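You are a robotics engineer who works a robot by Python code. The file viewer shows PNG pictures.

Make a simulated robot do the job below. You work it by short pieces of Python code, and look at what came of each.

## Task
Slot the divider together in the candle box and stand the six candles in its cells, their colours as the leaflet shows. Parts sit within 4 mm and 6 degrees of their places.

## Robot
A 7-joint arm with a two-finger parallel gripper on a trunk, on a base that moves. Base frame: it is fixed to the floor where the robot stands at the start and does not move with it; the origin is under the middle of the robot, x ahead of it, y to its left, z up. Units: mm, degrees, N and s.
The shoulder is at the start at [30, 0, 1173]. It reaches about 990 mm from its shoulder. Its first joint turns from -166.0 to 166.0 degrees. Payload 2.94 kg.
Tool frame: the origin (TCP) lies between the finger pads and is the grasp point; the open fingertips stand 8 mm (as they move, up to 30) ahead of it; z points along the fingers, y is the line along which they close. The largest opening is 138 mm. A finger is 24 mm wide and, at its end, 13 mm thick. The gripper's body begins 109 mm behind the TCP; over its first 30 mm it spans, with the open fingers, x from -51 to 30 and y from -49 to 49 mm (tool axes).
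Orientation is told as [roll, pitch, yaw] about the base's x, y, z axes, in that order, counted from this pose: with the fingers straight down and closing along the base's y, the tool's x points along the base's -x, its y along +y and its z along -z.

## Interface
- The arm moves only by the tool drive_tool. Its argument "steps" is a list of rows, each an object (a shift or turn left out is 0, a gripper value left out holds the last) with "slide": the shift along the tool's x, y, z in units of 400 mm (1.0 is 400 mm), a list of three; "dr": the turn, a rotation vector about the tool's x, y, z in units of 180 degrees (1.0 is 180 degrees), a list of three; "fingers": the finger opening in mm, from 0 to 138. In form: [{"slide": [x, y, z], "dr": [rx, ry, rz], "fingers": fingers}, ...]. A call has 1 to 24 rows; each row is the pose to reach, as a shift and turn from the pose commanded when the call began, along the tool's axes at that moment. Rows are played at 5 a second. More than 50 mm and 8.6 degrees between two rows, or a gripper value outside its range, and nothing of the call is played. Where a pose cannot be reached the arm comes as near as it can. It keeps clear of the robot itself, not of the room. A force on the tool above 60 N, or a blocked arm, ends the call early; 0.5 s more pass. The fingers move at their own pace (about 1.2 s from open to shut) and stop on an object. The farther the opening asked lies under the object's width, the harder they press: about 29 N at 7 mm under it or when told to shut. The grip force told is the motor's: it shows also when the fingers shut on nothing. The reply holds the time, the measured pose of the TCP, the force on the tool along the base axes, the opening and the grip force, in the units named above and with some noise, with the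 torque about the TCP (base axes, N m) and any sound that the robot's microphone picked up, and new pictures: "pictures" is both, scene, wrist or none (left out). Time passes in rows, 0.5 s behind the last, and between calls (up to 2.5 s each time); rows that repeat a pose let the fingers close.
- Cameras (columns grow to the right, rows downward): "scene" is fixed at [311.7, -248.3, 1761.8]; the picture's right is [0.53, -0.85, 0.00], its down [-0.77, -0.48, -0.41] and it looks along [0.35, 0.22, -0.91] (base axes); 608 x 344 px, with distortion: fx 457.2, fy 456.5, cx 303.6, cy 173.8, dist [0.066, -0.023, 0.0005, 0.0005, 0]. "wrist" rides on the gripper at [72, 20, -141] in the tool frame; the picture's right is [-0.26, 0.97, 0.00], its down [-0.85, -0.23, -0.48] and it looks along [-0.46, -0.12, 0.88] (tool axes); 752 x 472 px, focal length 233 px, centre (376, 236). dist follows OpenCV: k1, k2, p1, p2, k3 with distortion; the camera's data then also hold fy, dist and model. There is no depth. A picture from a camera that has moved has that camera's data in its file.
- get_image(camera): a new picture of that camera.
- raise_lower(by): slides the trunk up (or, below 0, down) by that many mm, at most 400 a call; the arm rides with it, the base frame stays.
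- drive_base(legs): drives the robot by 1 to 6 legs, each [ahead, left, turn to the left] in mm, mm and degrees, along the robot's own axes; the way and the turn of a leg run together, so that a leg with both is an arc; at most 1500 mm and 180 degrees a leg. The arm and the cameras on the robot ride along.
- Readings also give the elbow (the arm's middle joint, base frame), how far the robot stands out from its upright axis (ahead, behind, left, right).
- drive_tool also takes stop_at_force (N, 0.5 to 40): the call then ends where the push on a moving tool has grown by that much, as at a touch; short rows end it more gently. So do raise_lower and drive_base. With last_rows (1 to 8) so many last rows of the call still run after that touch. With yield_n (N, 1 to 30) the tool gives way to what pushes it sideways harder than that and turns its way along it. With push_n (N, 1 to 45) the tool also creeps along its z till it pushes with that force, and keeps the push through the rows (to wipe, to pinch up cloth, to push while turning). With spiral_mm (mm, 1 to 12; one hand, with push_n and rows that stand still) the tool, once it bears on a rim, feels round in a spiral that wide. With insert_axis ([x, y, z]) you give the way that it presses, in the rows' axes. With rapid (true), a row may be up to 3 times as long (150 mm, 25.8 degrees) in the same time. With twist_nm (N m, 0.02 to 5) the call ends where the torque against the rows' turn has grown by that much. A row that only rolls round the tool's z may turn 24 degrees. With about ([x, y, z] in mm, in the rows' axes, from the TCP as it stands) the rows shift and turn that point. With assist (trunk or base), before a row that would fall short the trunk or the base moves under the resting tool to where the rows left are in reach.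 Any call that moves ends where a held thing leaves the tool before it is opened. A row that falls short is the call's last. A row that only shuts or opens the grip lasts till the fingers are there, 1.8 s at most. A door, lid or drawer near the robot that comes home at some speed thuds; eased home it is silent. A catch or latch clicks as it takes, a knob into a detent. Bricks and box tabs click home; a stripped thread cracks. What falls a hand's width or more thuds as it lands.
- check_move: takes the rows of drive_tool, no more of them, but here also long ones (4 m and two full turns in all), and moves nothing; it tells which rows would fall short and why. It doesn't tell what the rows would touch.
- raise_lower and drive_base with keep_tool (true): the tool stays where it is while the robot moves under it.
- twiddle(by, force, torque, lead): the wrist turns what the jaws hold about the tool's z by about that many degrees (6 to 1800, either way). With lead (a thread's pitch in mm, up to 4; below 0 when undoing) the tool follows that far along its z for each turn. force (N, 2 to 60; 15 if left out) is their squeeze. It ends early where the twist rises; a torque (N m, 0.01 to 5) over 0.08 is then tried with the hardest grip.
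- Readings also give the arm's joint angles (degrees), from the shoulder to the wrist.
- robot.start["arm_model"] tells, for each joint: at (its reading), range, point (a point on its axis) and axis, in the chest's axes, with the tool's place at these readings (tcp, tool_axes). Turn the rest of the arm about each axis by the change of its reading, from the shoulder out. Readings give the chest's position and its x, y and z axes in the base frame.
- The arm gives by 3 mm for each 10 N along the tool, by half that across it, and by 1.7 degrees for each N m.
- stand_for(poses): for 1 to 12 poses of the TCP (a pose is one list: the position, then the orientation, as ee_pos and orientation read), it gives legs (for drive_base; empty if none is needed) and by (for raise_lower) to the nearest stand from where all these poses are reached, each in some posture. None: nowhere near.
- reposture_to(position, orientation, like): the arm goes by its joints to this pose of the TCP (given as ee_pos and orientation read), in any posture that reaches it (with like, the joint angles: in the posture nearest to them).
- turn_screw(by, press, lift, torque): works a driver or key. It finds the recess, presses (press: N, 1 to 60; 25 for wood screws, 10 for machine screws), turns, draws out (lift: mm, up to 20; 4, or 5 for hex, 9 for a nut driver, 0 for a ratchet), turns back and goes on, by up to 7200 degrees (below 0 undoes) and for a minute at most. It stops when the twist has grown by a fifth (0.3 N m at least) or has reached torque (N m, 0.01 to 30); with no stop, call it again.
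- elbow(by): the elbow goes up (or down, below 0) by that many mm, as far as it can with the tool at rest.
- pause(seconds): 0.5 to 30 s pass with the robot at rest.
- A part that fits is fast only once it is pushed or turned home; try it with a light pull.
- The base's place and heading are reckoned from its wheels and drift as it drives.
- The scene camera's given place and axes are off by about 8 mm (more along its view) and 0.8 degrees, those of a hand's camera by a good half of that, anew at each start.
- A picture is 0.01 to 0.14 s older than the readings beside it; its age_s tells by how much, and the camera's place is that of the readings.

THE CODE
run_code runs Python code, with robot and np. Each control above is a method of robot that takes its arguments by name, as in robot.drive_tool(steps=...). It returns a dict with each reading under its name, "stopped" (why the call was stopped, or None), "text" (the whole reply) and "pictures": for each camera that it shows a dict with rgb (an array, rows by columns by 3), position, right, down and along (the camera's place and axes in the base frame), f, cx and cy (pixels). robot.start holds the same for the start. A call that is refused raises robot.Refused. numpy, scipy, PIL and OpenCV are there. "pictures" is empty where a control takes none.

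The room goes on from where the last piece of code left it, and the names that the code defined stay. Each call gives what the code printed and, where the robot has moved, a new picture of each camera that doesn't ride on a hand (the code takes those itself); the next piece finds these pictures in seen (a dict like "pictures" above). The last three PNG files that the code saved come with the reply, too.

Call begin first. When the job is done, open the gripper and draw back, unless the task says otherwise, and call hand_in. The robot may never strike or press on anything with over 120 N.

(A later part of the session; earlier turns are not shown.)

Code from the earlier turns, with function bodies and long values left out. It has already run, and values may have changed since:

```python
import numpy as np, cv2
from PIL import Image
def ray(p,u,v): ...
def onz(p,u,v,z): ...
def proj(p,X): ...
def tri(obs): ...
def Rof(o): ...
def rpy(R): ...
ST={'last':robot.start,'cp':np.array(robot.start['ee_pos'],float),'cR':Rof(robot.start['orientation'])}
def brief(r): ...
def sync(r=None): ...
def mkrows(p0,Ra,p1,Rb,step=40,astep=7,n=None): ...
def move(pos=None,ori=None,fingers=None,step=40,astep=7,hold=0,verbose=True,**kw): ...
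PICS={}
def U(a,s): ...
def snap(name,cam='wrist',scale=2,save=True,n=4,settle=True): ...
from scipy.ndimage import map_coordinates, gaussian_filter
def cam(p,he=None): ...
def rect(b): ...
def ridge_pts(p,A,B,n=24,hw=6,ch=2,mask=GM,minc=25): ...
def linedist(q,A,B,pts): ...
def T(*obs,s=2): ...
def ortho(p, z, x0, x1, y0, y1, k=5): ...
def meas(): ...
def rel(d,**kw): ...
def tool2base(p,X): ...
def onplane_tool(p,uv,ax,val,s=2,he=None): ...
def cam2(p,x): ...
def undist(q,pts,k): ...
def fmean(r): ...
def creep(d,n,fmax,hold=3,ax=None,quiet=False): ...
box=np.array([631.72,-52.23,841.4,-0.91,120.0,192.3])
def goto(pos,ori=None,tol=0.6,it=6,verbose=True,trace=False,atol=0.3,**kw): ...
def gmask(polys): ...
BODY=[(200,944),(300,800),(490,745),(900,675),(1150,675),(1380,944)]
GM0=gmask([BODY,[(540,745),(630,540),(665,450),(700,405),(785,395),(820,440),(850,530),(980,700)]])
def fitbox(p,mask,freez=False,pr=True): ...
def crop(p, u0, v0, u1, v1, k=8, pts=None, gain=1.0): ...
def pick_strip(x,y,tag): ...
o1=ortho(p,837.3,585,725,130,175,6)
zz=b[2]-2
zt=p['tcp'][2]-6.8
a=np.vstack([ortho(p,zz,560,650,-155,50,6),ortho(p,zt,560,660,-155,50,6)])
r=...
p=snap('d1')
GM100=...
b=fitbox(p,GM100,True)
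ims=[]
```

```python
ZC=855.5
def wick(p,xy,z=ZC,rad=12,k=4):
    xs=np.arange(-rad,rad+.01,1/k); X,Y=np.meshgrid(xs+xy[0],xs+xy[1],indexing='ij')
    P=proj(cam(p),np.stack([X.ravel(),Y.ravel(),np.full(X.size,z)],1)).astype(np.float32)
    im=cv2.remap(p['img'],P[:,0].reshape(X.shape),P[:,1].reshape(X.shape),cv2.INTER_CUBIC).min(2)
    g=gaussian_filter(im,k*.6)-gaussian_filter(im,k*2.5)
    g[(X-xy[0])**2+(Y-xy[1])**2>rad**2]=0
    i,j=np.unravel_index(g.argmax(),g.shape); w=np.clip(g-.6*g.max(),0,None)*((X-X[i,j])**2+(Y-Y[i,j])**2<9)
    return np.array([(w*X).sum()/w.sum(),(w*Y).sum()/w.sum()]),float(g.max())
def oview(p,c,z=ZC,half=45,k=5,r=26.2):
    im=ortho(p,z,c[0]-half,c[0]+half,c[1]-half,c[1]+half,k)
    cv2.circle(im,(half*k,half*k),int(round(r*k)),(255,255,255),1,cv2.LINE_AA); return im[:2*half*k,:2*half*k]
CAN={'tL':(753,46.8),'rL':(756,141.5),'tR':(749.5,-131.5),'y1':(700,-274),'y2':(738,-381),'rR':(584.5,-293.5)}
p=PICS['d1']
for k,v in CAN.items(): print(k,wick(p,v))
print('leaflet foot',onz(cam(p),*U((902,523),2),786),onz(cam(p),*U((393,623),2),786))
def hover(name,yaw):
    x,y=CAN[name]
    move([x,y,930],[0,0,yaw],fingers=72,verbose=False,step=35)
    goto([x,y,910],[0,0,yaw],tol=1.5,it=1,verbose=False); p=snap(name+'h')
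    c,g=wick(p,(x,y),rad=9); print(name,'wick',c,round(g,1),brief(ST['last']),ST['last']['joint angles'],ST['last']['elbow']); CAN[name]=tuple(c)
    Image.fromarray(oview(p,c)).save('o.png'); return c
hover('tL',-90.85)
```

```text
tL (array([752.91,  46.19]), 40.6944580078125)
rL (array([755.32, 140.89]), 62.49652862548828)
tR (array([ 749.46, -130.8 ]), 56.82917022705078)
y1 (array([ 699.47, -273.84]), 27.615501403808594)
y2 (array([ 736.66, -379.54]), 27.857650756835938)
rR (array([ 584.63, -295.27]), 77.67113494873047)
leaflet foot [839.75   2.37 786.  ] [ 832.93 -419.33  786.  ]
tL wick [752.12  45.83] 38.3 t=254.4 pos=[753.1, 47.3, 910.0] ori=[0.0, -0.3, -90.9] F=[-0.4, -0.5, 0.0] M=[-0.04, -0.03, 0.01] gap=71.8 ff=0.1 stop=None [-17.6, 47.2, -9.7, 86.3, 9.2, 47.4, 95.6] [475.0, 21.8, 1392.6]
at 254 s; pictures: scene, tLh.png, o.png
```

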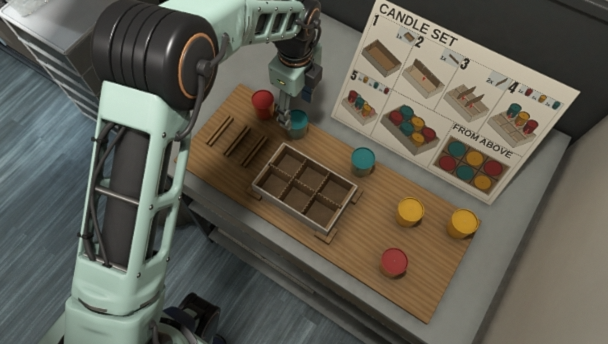

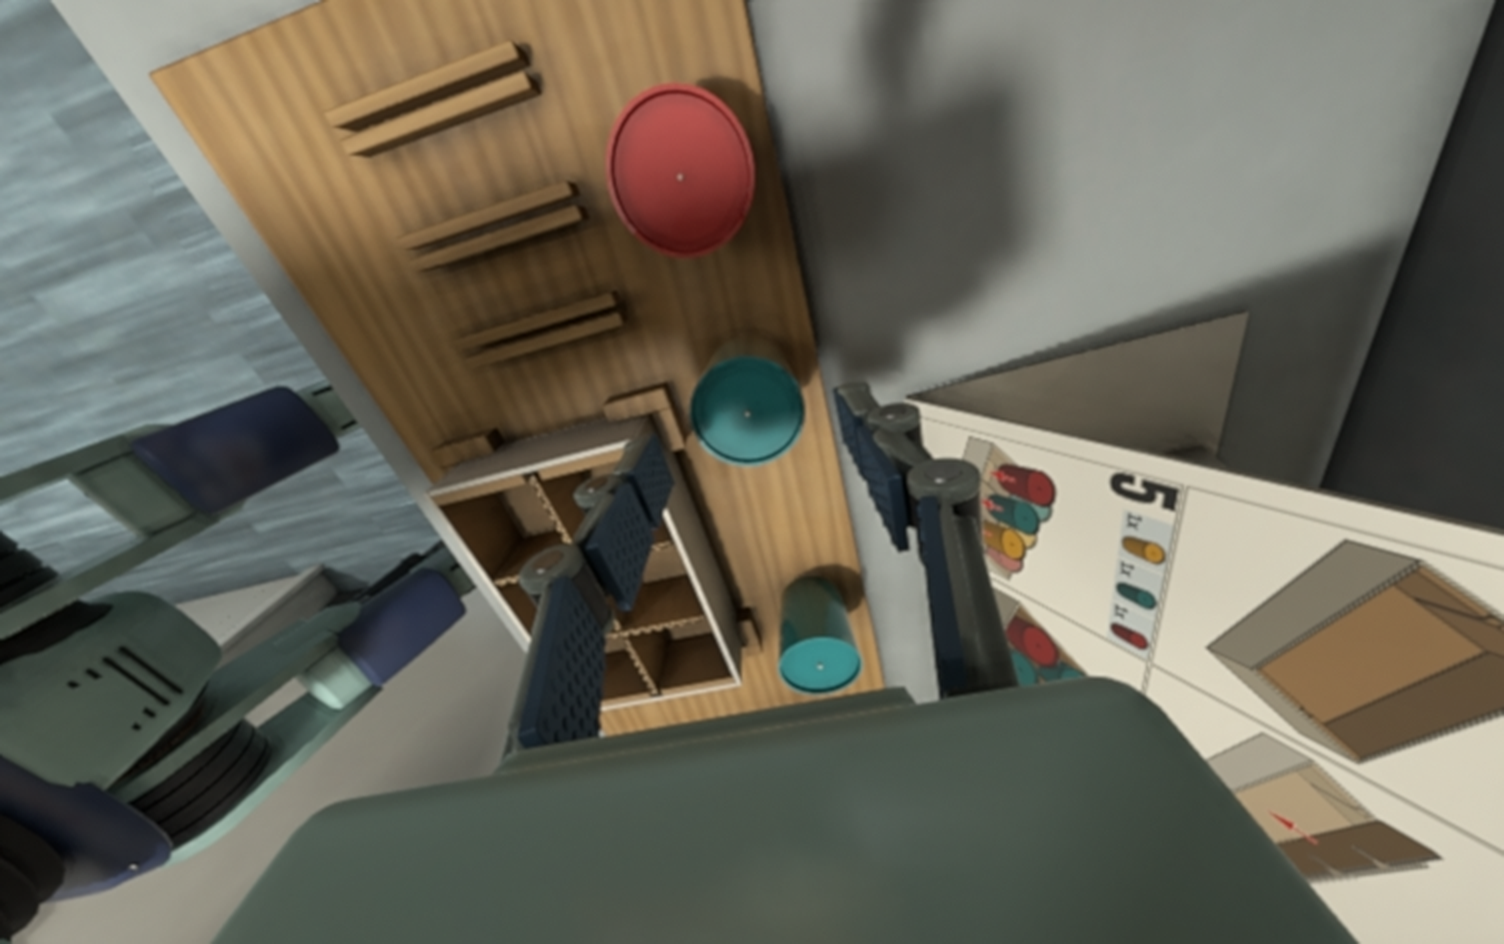

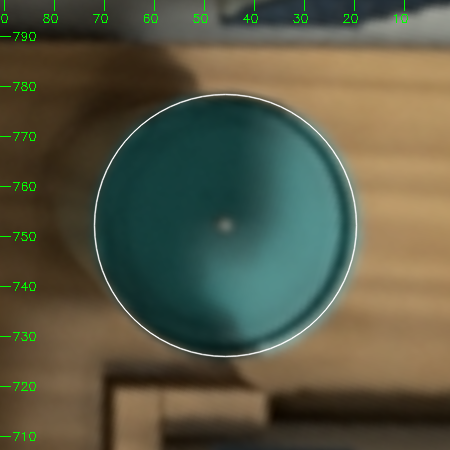

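```python
def inhand(p,zt):
    z=p['tcp'][2]-zt; c,g=wick(p,p['tcp'][:2],z=z,rad=8); return c,g,Rof(p['ori']).T@(np.r_[c,z]-p['tcp'])
HELD={}
def grab(name,yaw):
    x,y=CAN[name]
    goto([x,y,892],[0,0,yaw],tol=1.0,it=2,verbose=False)
    r=rel([0,0,-20.5],step=4,stop_at_force=4,verbose=False)
    if r['stopped']: print(r['stopped']); return False
    goto([x,y,871.5],[0,0,yaw],tol=0.8,it=4)
    p=snap(name+'g0',save=False); print('before',wick(p,(x,y),rad=8))
    move(fingers=56,hold=1,verbose=False)
    r=move(fingers=45,hold=5)
    p=snap(name+'g1',save=False); zt=p['tcp'][2]-ZC; HELD['zt']=zt; HELD['zg']=p['tcp'][2]; print('gripped',inhand(p,zt))
    r=rel([0,0,20],step=4,hold=4)
    p=snap(name+'g2'); print('lifted',inhand(p,zt))
    Image.fromarray(np.hstack([crop(PICS[name+n],600,300,920,620,4,gain=1.2) for n in('g0','g1','g2')])).save('o.png')
    return not r['stopped']
grab('tL',-90.85)
```

```text
t=261.9 pos=[751.0, 45.7, 870.2] ori=[-0.3, 0.1, -90.9] F=[0.3, -0.8, 0.2] M=[0.02, 0.0, -0.01] gap=71.8 ff=0.0 stop=None
before (array([752.28,  47.65]), 60.02634811401367)
t=264.7 pos=[751.1, 45.8, 870.3] ori=[-0.2, 0.1, -90.9] F=[-0.7, -0.3, 0.1] M=[0.07, 0.03, 0.0] gap=52.1 ff=25.3 stop=None
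  >> ['mean force: [0.38, 0.14, 0.16]', "joints allow a turn about the tool's z of: [110.0, -310.0]"]
gripped (array([750.97,  47.59]), 58.95701599121094, array([ 1.76, -0.1 , 14.8 ]))
t=267.3 pos=[751.2, 45.0, 891.1] ori=[-0.2, 0.0, -90.9] F=[1.0, -0.7, -1.9] M=[0.01, 0.01, 0.0] gap=52.1 ff=25.3 stop=None
  >> ['mean force: [-0.45, -0.03, -1.33]', "joints allow a turn about the tool's z of: [110.0, -310.0]"]
lifted (array([749.95,  47.02]), 59.92364501953125, array([ 2.  , -1.13, 14.8 ]))
at 268 s; pictures: scene, tLg2.png, o.png
```

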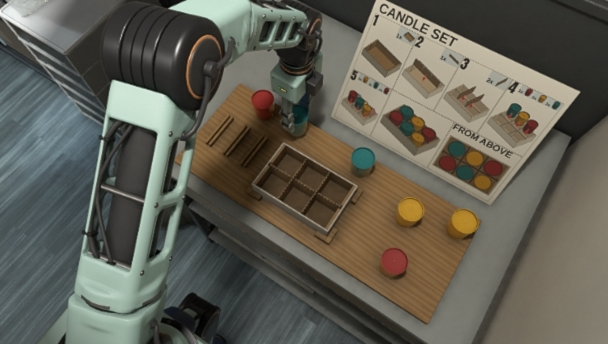

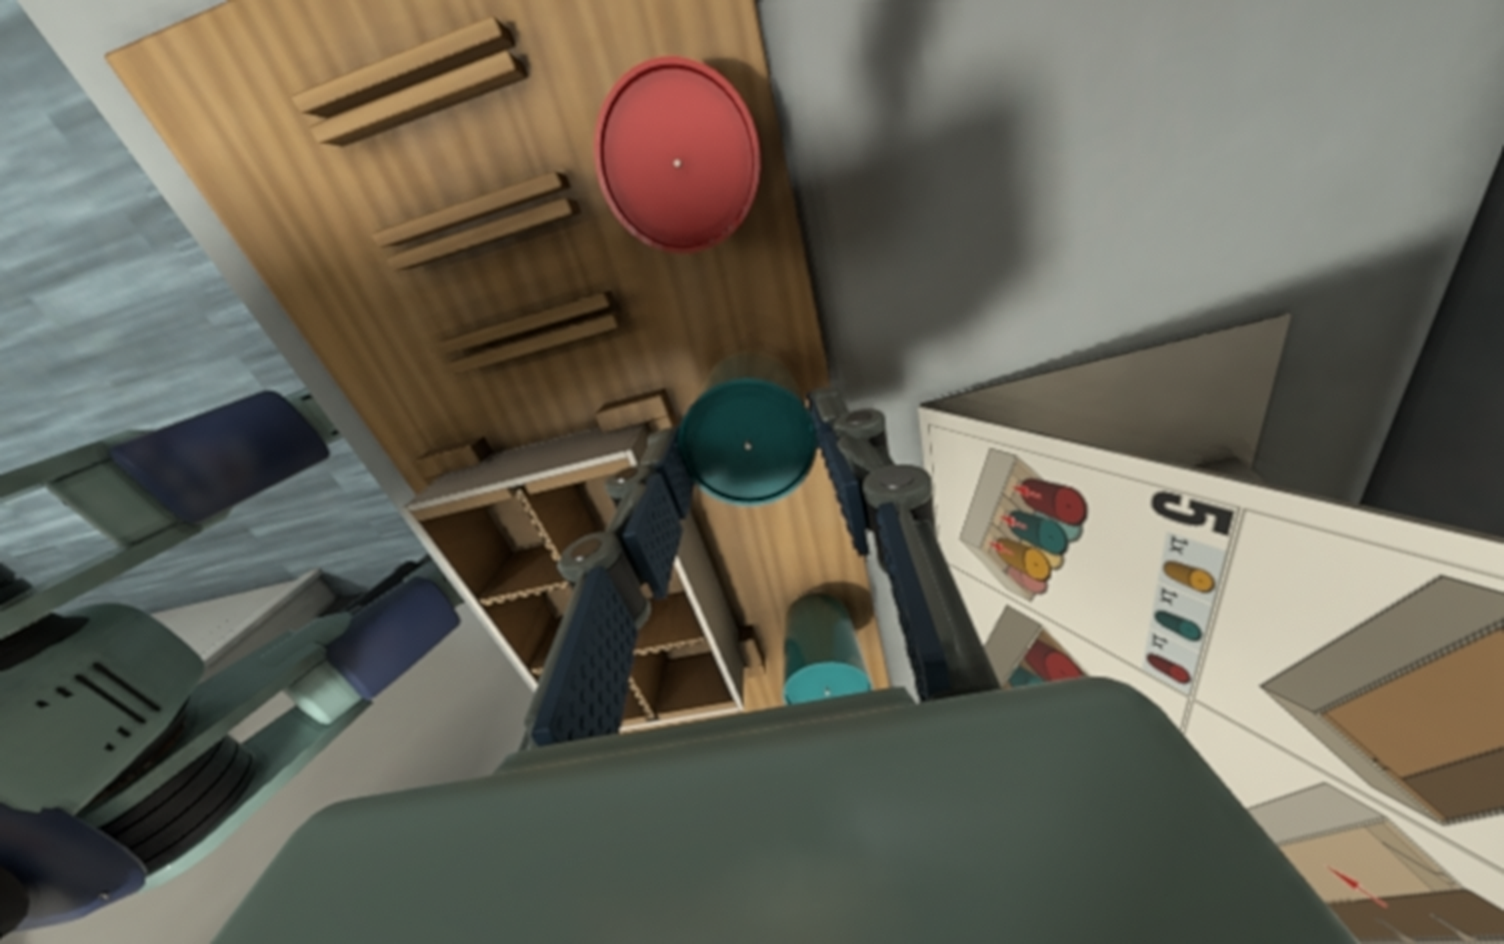

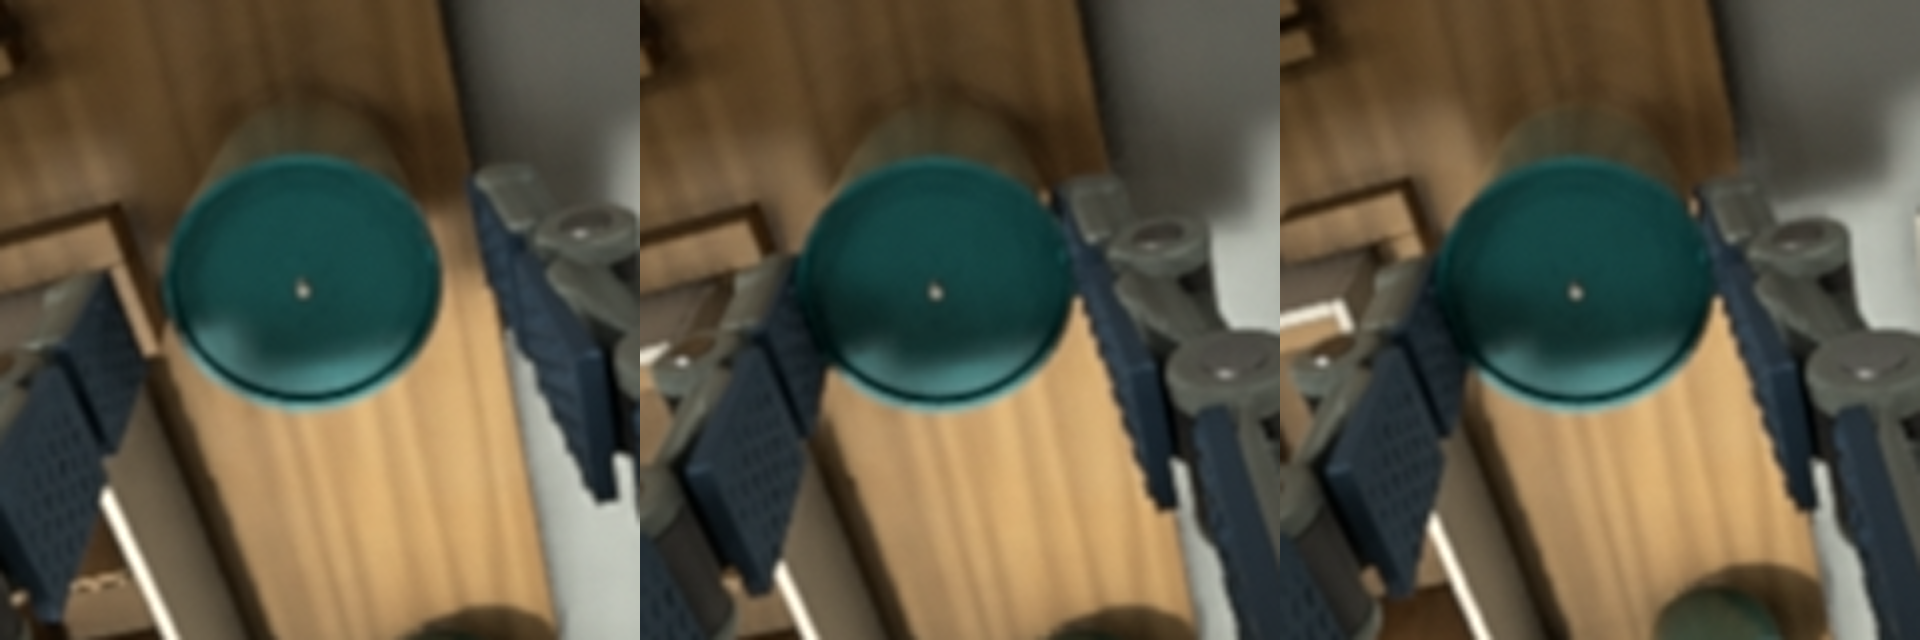

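```python
def cell(b,i,j):
    # i: +1 back, -1 front; j: +1 left, 0, -1 right
    c,s=np.cos(np.radians(b[3])),np.sin(np.radians(b[3])); a,d=30.0*i,60.0*j
    return np.array([b[0]+c*a-s*d,b[1]+s*a+c*d])
def circ(c,z,r,n=36):
    t=np.linspace(0,2*np.pi,n,endpoint=False); return np.stack([c[0]+r*np.cos(t),c[1]+r*np.sin(t),np.full(n,z)],1)
def drawc(p,c,ztop,rb=22.5,k=6,half=60,gain=1.3):
    q=cam(p); P=np.vstack([proj(q,circ(c,ztop,26.2)),proj(q,circ(c,ztop-63.5,rb))]); m=P.mean(0)
    u0=int(np.clip(m[0]-half,0,752-2*half)); v0=int(np.clip(m[1]-half,0,472-2*half))
    im=np.clip(p['img'][v0:v0+2*half,u0:u0+2*half]*gain,0,255).astype(np.uint8); im=cv2.resize(im,None,fx=k,fy=k,interpolation=cv2.INTER_CUBIC)
    for u,v in P: cv2.circle(im,(int(round((u-u0+.5)*k-.5)),int(round((v-v0+.5)*k-.5))),1,(0,255,0),-1)
    return im
GM52=gmask([BODY,[(515,750),(550,540),(640,430),(700,350),(790,340),(850,385),(945,470),(1010,700)]])
box[:2]=[631.2,-53.0]; box[3]=-0.85
c=cell(box,1,1)
rel([0,0,65],step=20,verbose=False)
move([c[0],c[1],956],[0,0,-90.85],step=20,verbose=False)
goto([c[0]+1,c[1]-2,930],[0,0,-90.85],tol=1,it=2,step=15); p=snap('tLp'); b=fitbox(p,GM52,True); ih=inhand(p,HELD['zt']); print(ih,cell(b,1,1))
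ims=[drawc(PICS['d1'],wick(PICS['d1'],CAN['rR'])[0],ZC,k=4,half=75),drawc(PICS['d1'],wick(PICS['d1'],CAN['y1'])[0],ZC,k=4,half=75),drawc(PICS['tLg1'],inhand(PICS['tLg1'],HELD['zt'])[0],ZC,k=6,half=50)]
ims2=[drawc(PICS[n],inhand(PICS[n],HELD['zt'])[0],PICS[n]['tcp'][2]-HELD['zt'],half=50) for n in('tLg0','tLg2','tLp')]
Image.fromarray(np.vstack([np.hstack(ims),np.hstack(ims2)])).save('o.png')
```

```text
t=273.2 pos=[663.8, 4.8, 928.9] ori=[0.0, -0.1, -90.5] F=[-0.1, -0.7, -1.2] M=[-0.02, -0.01, -0.01] gap=52.1 ff=25.6 stop=None
box [629.04 -51.94 841.79  -0.74] [40, 2, 0, 13] res 0.04
(array([661.95,   5.98]), 58.78064727783203, array([ 1.19, -1.76, 14.8 ])) [659.81   7.67]
at 274 s; pictures: scene, tLp.png, o.png
```

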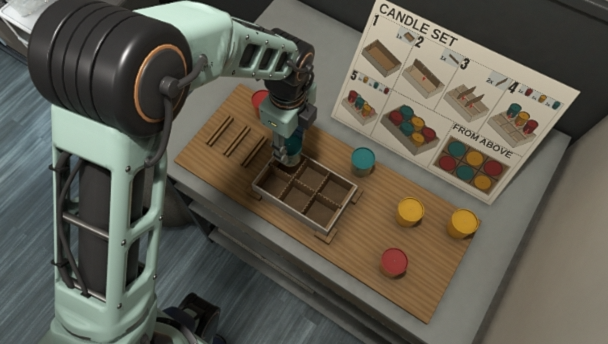

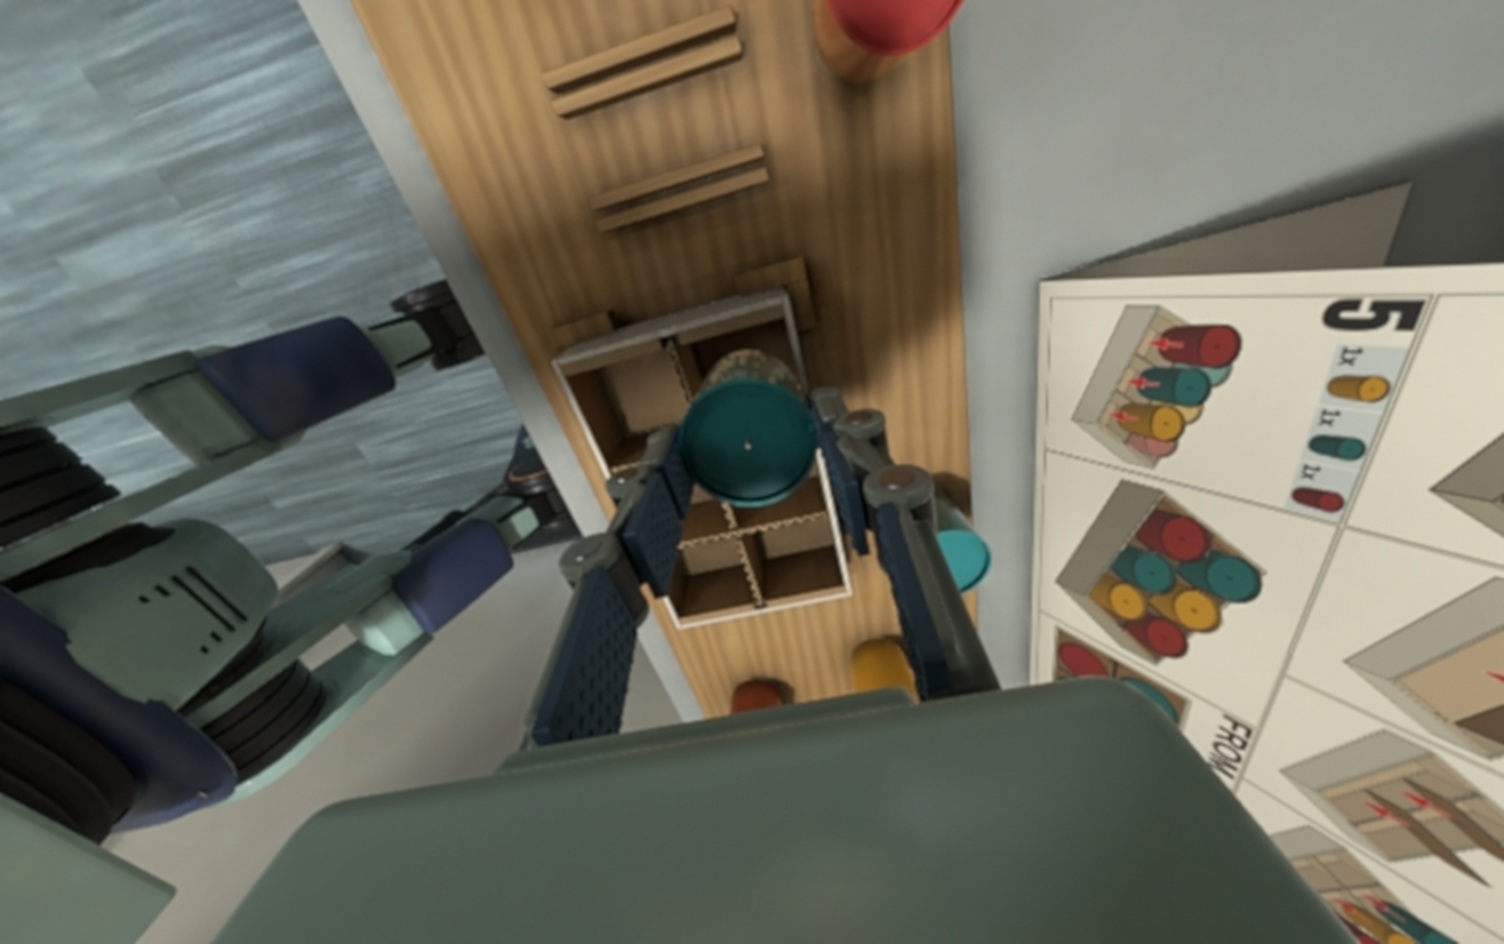

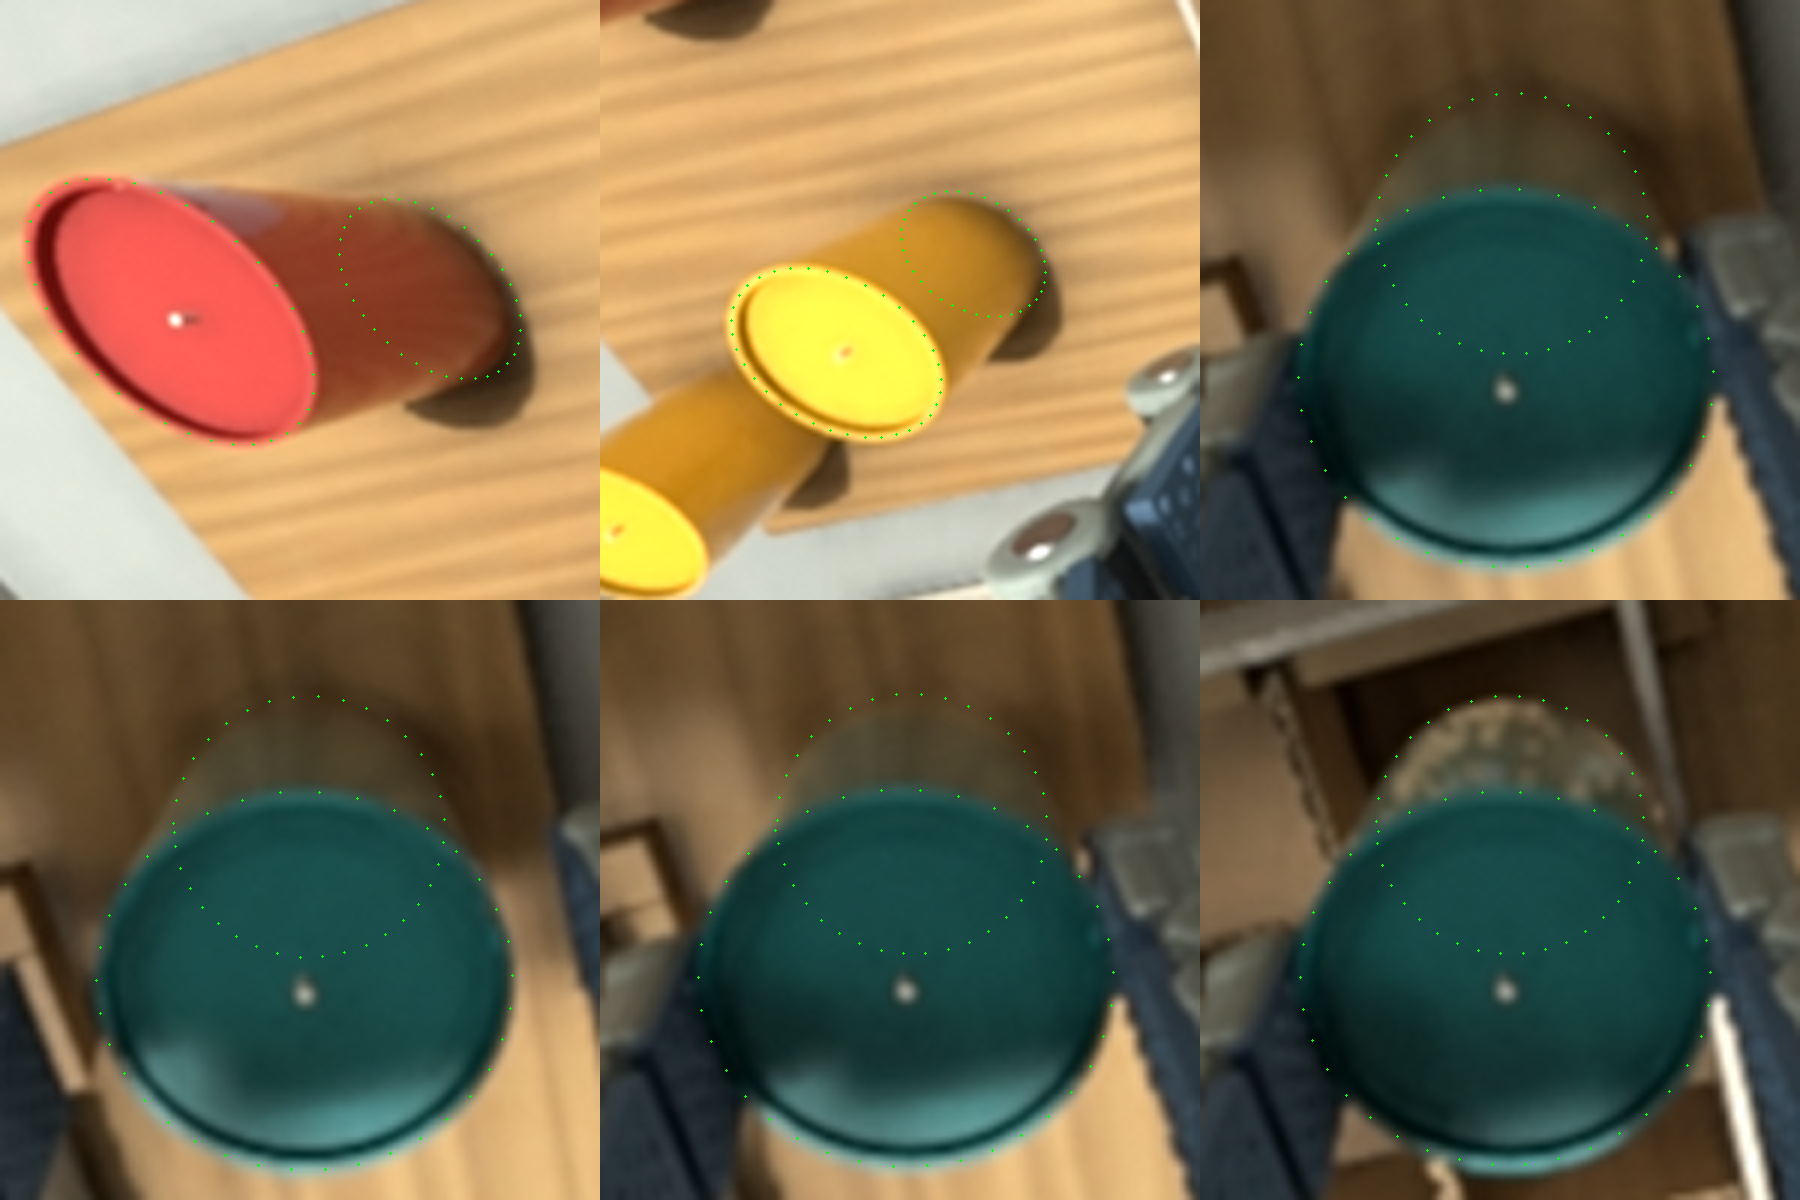

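```python
GM52=gmask([BODY,[(515,750),(550,540),(640,430),(700,425),(700,500),(655,610),(630,750)],[(805,385),(850,385),(945,470),(1010,700),(905,700),(860,560),(815,460)],[(672,430),(700,365),(750,342),(800,365),(825,430),(810,490),(750,515),(690,490)]])
def offset(name,i,j,save=False):
    p=snap(name,save=save); b=fitbox(p,GM52,False); c,g,t=inhand(p,HELD['zt']); e=cell(b,i,j)-c
    print('wick',c,round(g),'cell',cell(b,i,j),'err',e); return e
def align(name,i,j,n=3,tol=0.7):
    for k in range(n):
        e=offset(name,i,j)
        if np.linalg.norm(e)<tol or np.linalg.norm(e)>7: break
        rel([e[0],e[1],0],hold=2,verbose=False)
    return e
e=align('tLp',1,1)
if np.linalg.norm(e)<2.5:
    r=rel([0,0,-35],step=4,stop_at_force=3)
    e=align('tLq',1,1,n=2); snap('tLq')
```

```text
box [628.73 -52.01 841.4   -0.84] [40, 23, 40, 17] res 0.08
wick [661.95   5.97] 59 cell [659.61   7.55] err [-2.34  1.58]
box [631.92 -52.28 841.4   -0.85] [40, 21, 40, 17] res 0.09
wick [662.36   7.52] 59 cell [662.8    7.27] err [ 0.44 -0.25]
t=277.7 pos=[660.8, 6.6, 895.0] ori=[-0.1, -0.1, -90.5] F=[0.3, 0.5, -1.2] M=[0.01, -0.04, 0.01] gap=52.1 ff=24.9 stop=None
  >> ["joints allow a turn about the tool's z of: [120.0, -320.0]"]
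box [630.95 -53.39 841.4   -0.81] [33, 23, 40, 17] res 0.44
wick [661.97   6.31] 57 cell [661.8    6.18] err [-0.18 -0.13]
at 279 s; pictures: scene, tLq.png
```

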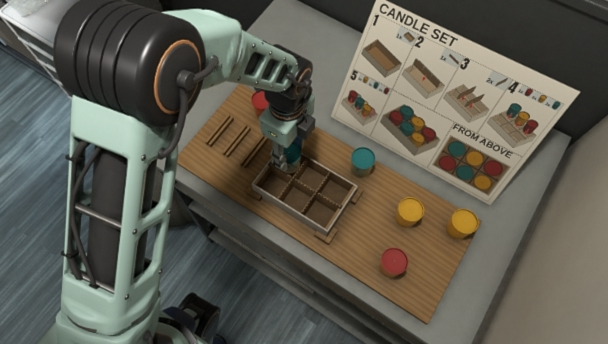

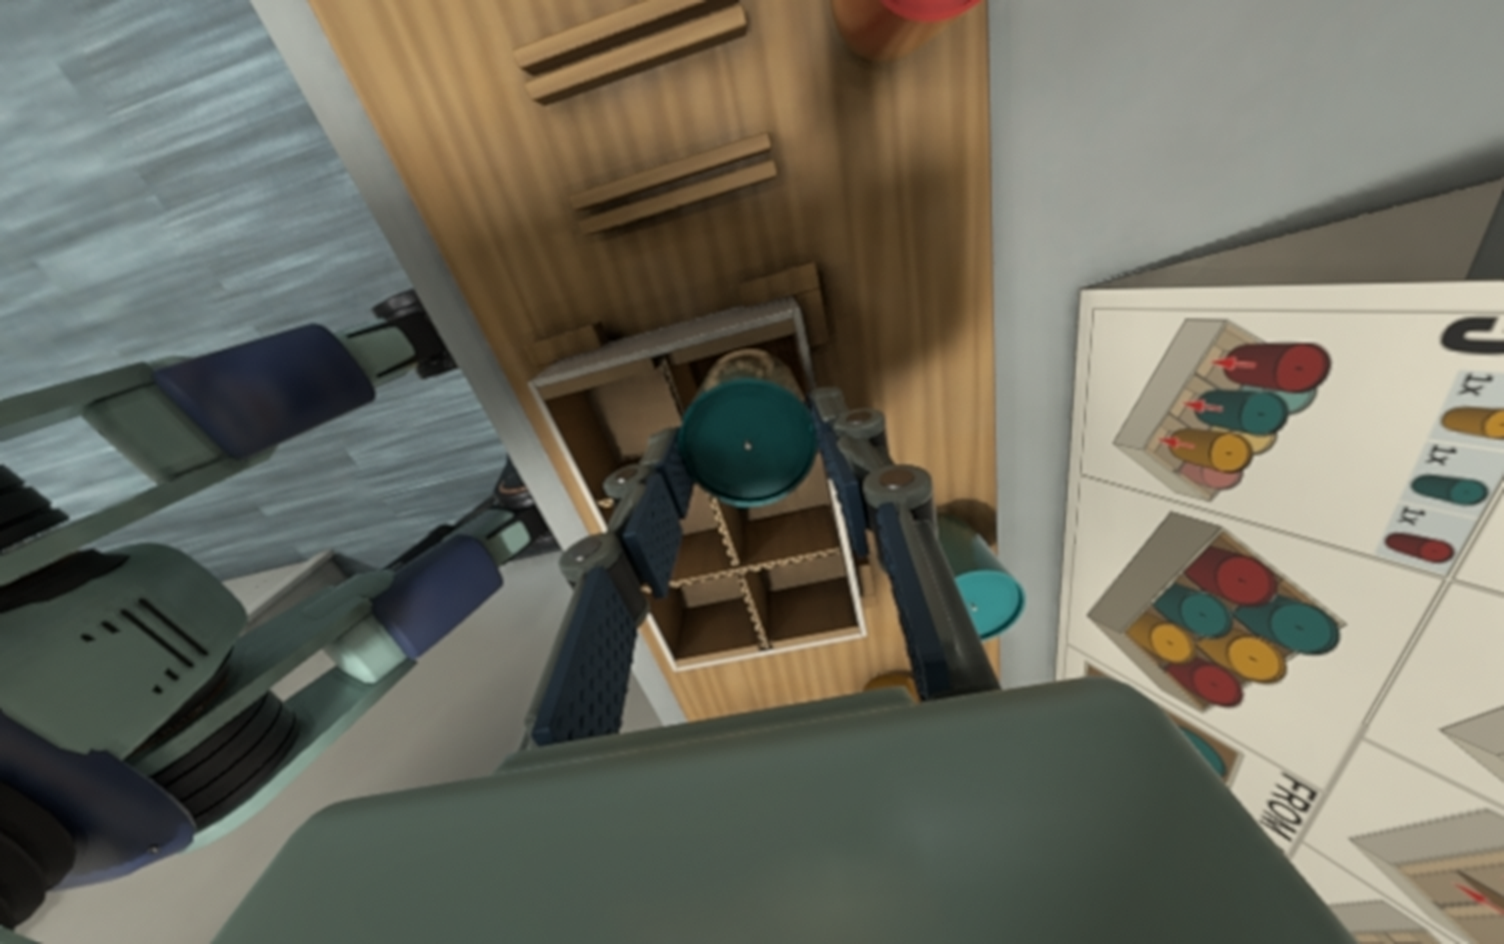

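```python
def setdown(name,i,j,open_to=61):
    z=meas()[0][2]; r=rel([0,0,HELD['zg']+7.5-z],step=3,stop_at_force=3,verbose=False)
    if r['stopped']: print(brief(r)); return False
    for k in range(10):
        r=rel([0,0,-1],hold=4,verbose=False); f=fmean(r); print(r['ee_pos'],f,r['finger_gap'])
        if f[2]>0.4 or r['stopped']: break
    if abs(meas()[0][2]-HELD['zg']-3)>3: print('odd height'); return False
    offset(name+'s',i,j)
    r=move(fingers=open_to,hold=4)
    r=rel([0,0,25],step=4,verbose=False,stop_at_force=4)
    if r['stopped']: print(brief(r)); return False
    rel([0,0,30],step=15,verbose=False)
    p=snap(name+'e'); b=fitbox(p,GM52); c,g=wick(p,cell(b,i,j),z=ZC+3,rad=8); print('placed err',c-cell(b,i,j),g)
    return True
setdown('tL',1,1)
```

```text
[660.8, 6.6, 875.7] [ 0.3   0.04 -1.51] 52.1
[662.1, 6.4, 875.5] [-0.22 -0.17 -1.29] 52.1
[662.1, 6.4, 875.0] [ 0.37  0.13 -1.5 ] 52.1
[661.9, 6.7, 873.0] [-0.08 -0.06 -1.28] 52.1
[660.9, 6.5, 872.6] [ 0.48  0.27 -0.5 ] 52.1
[661.0, 6.5, 872.6] [0.48 0.13 2.38] 52.1
box [631.52 -52.45 841.4   -0.93] [33, 21, 40, 17] res 0.39
wick [661.13   6.9 ] 57 cell [662.49   7.06] err [1.36 0.15]
t=288.9 pos=[661.1, 7.4, 871.7] ori=[0.0, -0.1, -90.5] F=[-1.2, 0.1, 0.1] M=[0.0, 0.03, 0.01] gap=61.0 ff=0.2 stop=None
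  >> ['mean force: [0.06, 0.03, 0.54]', "joints allow a turn about the tool's z of: [120.0, -320.0]"]
box [630.45 -52.82 841.4   -0.84] [40, 19, 40, 18] res 0.11
placed err [-0.39  0.08] 23.127635955810547
at 292 s; pictures: scene, tLe.png
```

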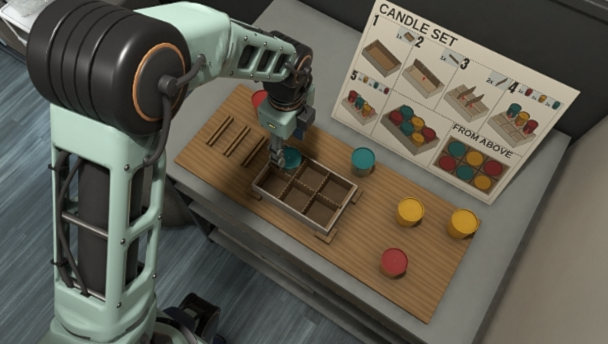

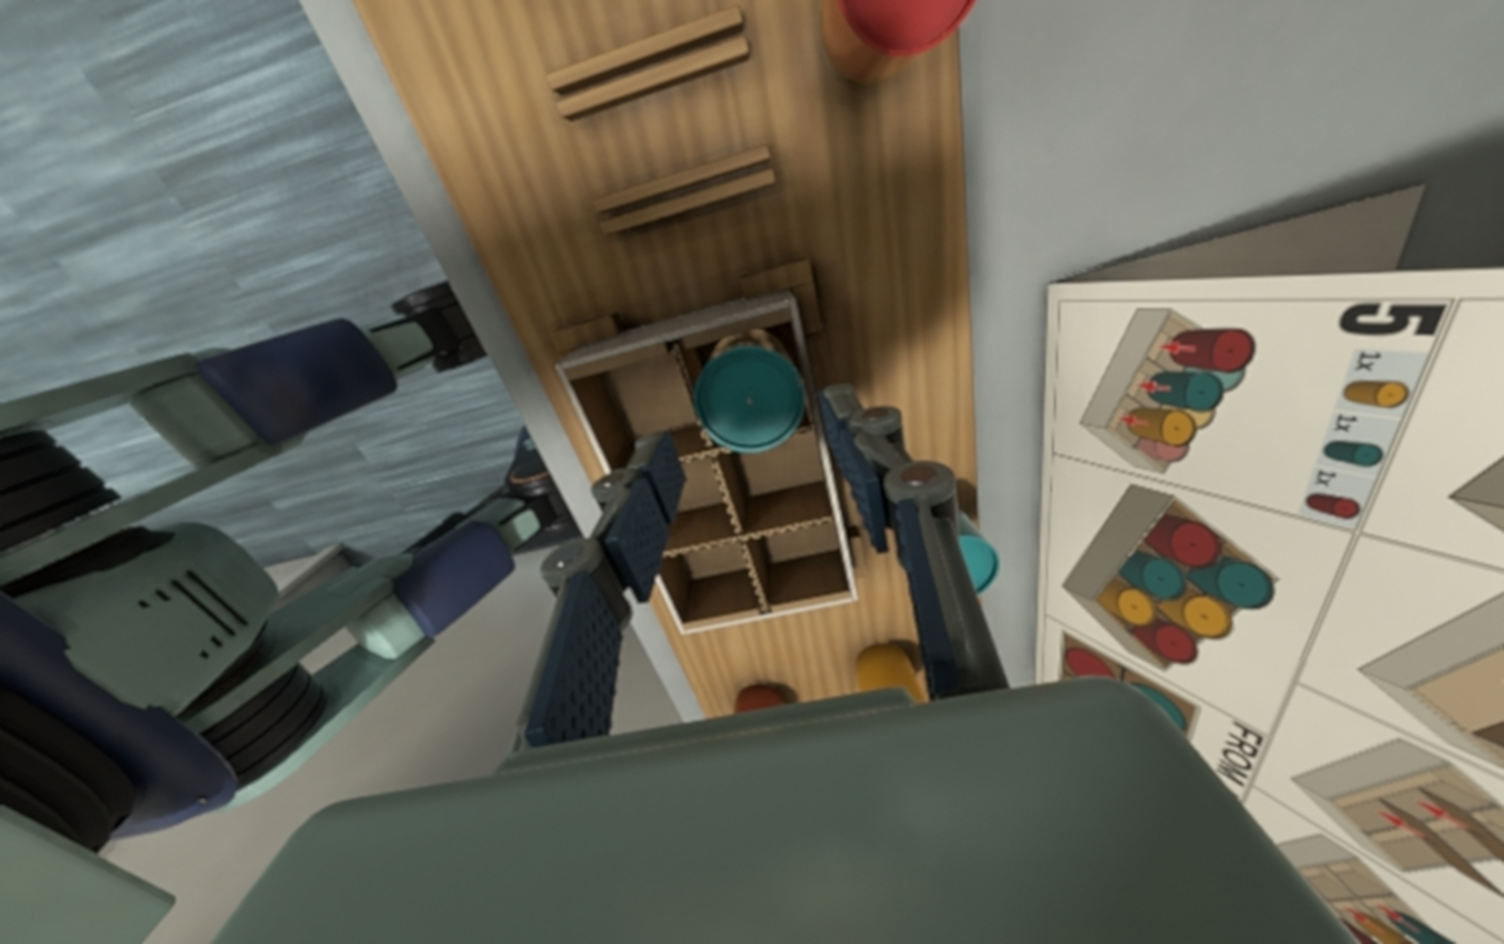

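```python
CAMT=np.array([73.2,22.0,-145.0])
def tcp_from_cam(p):
    # TCP as the picture's own camera pose implies it
    return cam(p)['position']-Rof(p['ori'])@CAMT
print(np.mean([Rof(q['ori']).T@(cam(q)['position']-q['tcp']) for n,q in PICS.items() if 'img' in q and 'dist' not in q],0))
CAMT=np.mean([Rof(q['ori']).T@(cam(q)['position']-q['tcp']) for n,q in PICS.items() if 'img' in q and 'dist' not in q],0)
def grab(name,yaw,zg=873):
    x,y=CAN[name]
    move([x,y,935],[0,0,yaw],fingers=72,verbose=False,step=35)
    move([x,y,900],[0,0,yaw],step=15,hold=2,verbose=False)
    p=snap(name+'h',save=False); c,g=wick(p,(x,y),rad=9); t=tcp_from_cam(p); e=c-t[:2]
    print(name,'wick',c,round(g,1),'off',e,'z',t[2],p['tcp'],p['ori'],ST['last']['elbow'])
    v=oview(p,c)
    if g<12 or np.linalg.norm(c-[x,y])>5:
        Image.fromarray(v).save('o.png'); snap(name+'h'); print('NOT WHERE EXPECTED'); return False
    rel([e[0],e[1],0],hold=1,verbose=False)
    z=(t[2]+p['tcp'][2])/2
    r=rel([0,0,zg-z],step=4,stop_at_force=4,verbose=False)
    if r['stopped']: print(brief(r)); return False
    p=snap(name+'g0',save=False); c,g=wick(p,c,rad=6); e=c-tcp_from_cam(p)[:2]; print('off',e,p['tcp'])
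    if 1<np.linalg.norm(e)<5: rel([e[0],e[1],0],hold=1,verbose=False)
    move(fingers=56,hold=1,verbose=False)
    r=move(fingers=45,hold=5,verbose=False); print(brief(r))
    p=snap(name+'g1',save=False); zz=(p['tcp'][2]+tcp_from_cam(p)[2]+zg)/3; HELD['zt']=zz-ZC; HELD['zg']=zz
    r=rel([0,0,20],step=4,hold=4,verbose=False); print('weight',fmean(r),r['finger_gap'],r['stopped'])
    if r['stopped'] or r['finger_gap']<48: return False
    rel([0,0,65],step=20,verbose=False)
    p=snap(name+'g2',save=False); ih=inhand(p,HELD['zt']); print('in hand',ih)
    Image.fromarray(np.hstack([np.pad(v,((0,600-v.shape[0]),(0,0),(0,0))),drawc(p,ih[0],p['tcp'][2]-HELD['zt'],half=50)])).save('o.png')
    return True
def carry(name,i,j,yaw):
    c=cell(box,i,j)
    move([c[0],c[1],958],[0,0,yaw],step=20,astep=6,verbose=False)
    move([c[0],c[1],950],[0,0,yaw],step=10,hold=2,verbose=False)
    e=align(name+'p',i,j,n=2)
    if np.linalg.norm(e)>4: return False
    r=rel([0,0,-18],step=4,stop_at_force=3,verbose=False)
    if r['stopped']: print(brief(r)); return False
    e=align(name+'p',i,j,n=2); snap(name+'p')
    return np.linalg.norm(e)<2.5
if grab('y1',-90.85): print(carry('y1',1,0,-90.85))
```

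```text
[  73.48   21.09 -145.56]
y1 wick [ 698.35 -270.76] 10.7 off [-4.5  2.7] z 899.1237122049248 [ 702.9 -274.1  899.1] [  0.1   0.1 -90.6] [467.9, -142.1, 1401.0]
NOT WHERE EXPECTED
at 296 s; pictures: scene, o.png, y1h.png
```

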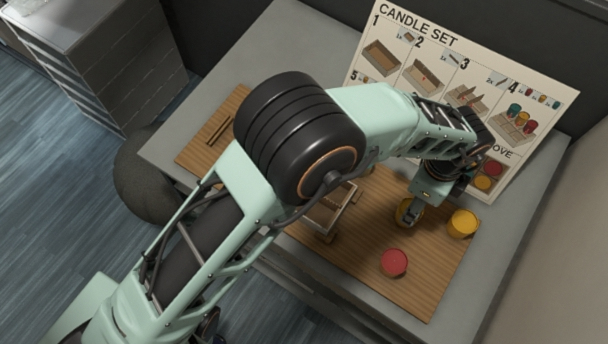

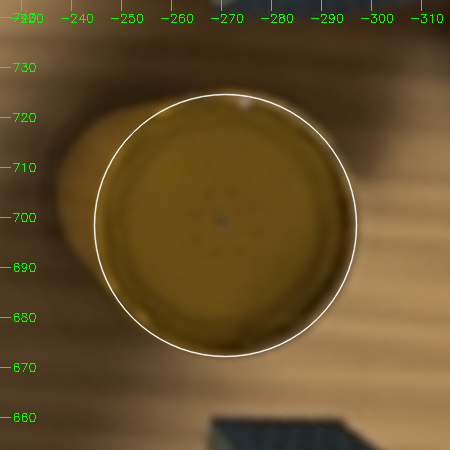

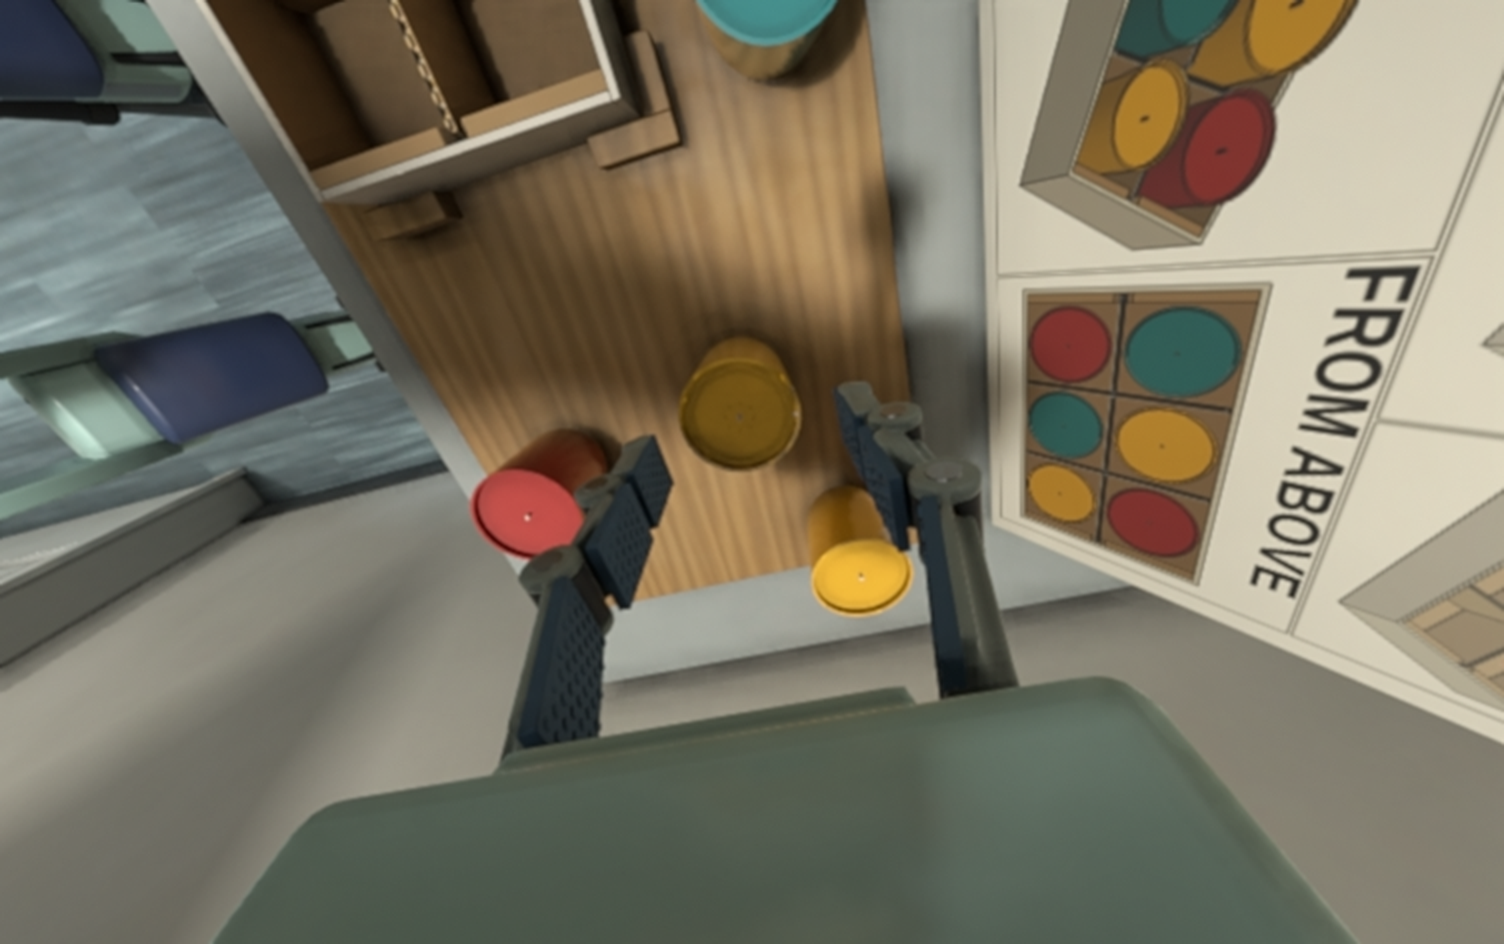

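```python
def grab(name,yaw,zg=873,skip=False):
    x,y=CAN[name]
    if not skip:
        move([x,y,935],[0,0,yaw],fingers=72,verbose=False,step=35)
        move([x,y,900],[0,0,yaw],step=15,hold=2,verbose=False)
    p=snap(name+'h',save=False); c,g=wick(p,(x,y),rad=9); t=tcp_from_cam(p); e=c-t[:2]
    ST['cp']=(t+p['tcp'])/2
    print(name,'wick',c,round(g,1),'off',e,'z',t[2],p['tcp'],p['ori'],ST['last']['elbow'])
    v=oview(p,c)
    if g<7 or np.linalg.norm(c-[x,y])>5:
        Image.fromarray(v).save('o.png'); snap(name+'h'); print('NOT WHERE EXPECTED'); return False
    rel([e[0],e[1],0],hold=1,verbose=False)
    z=(t[2]+p['tcp'][2])/2
    r=rel([0,0,zg-z],step=4,stop_at_force=4,verbose=False)
    if r['stopped']: print(brief(r)); return False
    p=snap(name+'g0',save=False); c,g=wick(p,c,rad=6); e=c-tcp_from_cam(p)[:2]; print('off',e,round(g),p['tcp'])
    if 1<np.linalg.norm(e)<5: rel([e[0],e[1],0],hold=1,verbose=False)
    move(fingers=56,hold=1,verbose=False)
    r=move(fingers=45,hold=5,verbose=False); print(brief(r))
    p=snap(name+'g1',save=False); zz=(p['tcp'][2]+tcp_from_cam(p)[2]+zg)/3; HELD['zt']=zz-ZC; HELD['zg']=zz
    r=rel([0,0,20],step=4,hold=4,verbose=False); print('weight',fmean(r),r['finger_gap'],r['stopped'])
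    if r['stopped'] or r['finger_gap']<48: return False
    rel([0,0,65],step=20,verbose=False)
    p=snap(name+'g2',save=False); ih=inhand(p,HELD['zt']); print('in hand',ih)
    Image.fromarray(np.hstack([np.pad(v,((0,600-v.shape[0]),(0,0),(0,0))),drawc(p,ih[0],p['tcp'][2]-HELD['zt'],half=50)])).save('o.png')
    return True
def inhand(p,zt):
    t=tcp_from_cam(p); z=t[2]-zt; c,g=wick(p,t[:2],z=z,rad=7); return c,g,Rof(p['ori']).T@(np.r_[c,z]-t)
if grab('y1',-90.85,skip=True): print(carry('y1',1,0,-90.85))
```

```text
y1 wick [ 698.46 -270.69] 9.9 off [-4.39  2.77] z 899.1237122049248 [ 702.9 -274.1  899.1] [  0.1   0.1 -90.6] [467.9, -142.1, 1401.0]
off [1.38 0.43] 20 [ 696.8 -272.   874.9]
t=303.1 pos=[698.9, -270.5, 873.1] ori=[-0.2, -0.3, -90.6] F=[-0.2, -0.5, -0.5] M=[0.0, 0.02, 0.01] gap=52.5 ff=28.1 stop=None
weight [ 0.02 -0.03 -1.42] 52.5 None
in hand (array([ 697.35, -270.53]), 14.915538787841797, array([ 0.11, -0.38, 17.91]))
box [631.19 -52.24 841.4   -0.78] [40, 18, 35, 27] res 0.04
wick [659.38 -55.11] 53 cell [661.19 -52.66] err [1.8  2.45]
box [629.8  -53.49 841.4   -0.8 ] [40, 14, 36, 26] res 0.06
wick [660.19 -52.65] 54 cell [659.8  -53.91] err [-0.39 -1.26]
box [632.28 -52.68 841.4   -0.73] [40, 16, 37, 26] res 0.27
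wick [661.83 -52.48] 53 cell [662.28 -53.06] err [ 0.44 -0.58]
box [630.13 -52.34 841.4   -0.89] [40, 14, 36, 26] res 0.04
wick [660.13 -53.82] 53 cell [660.13 -52.8 ] err [-0.    1.02]
True
at 318 s; pictures: scene, o.png, y1p.png
```

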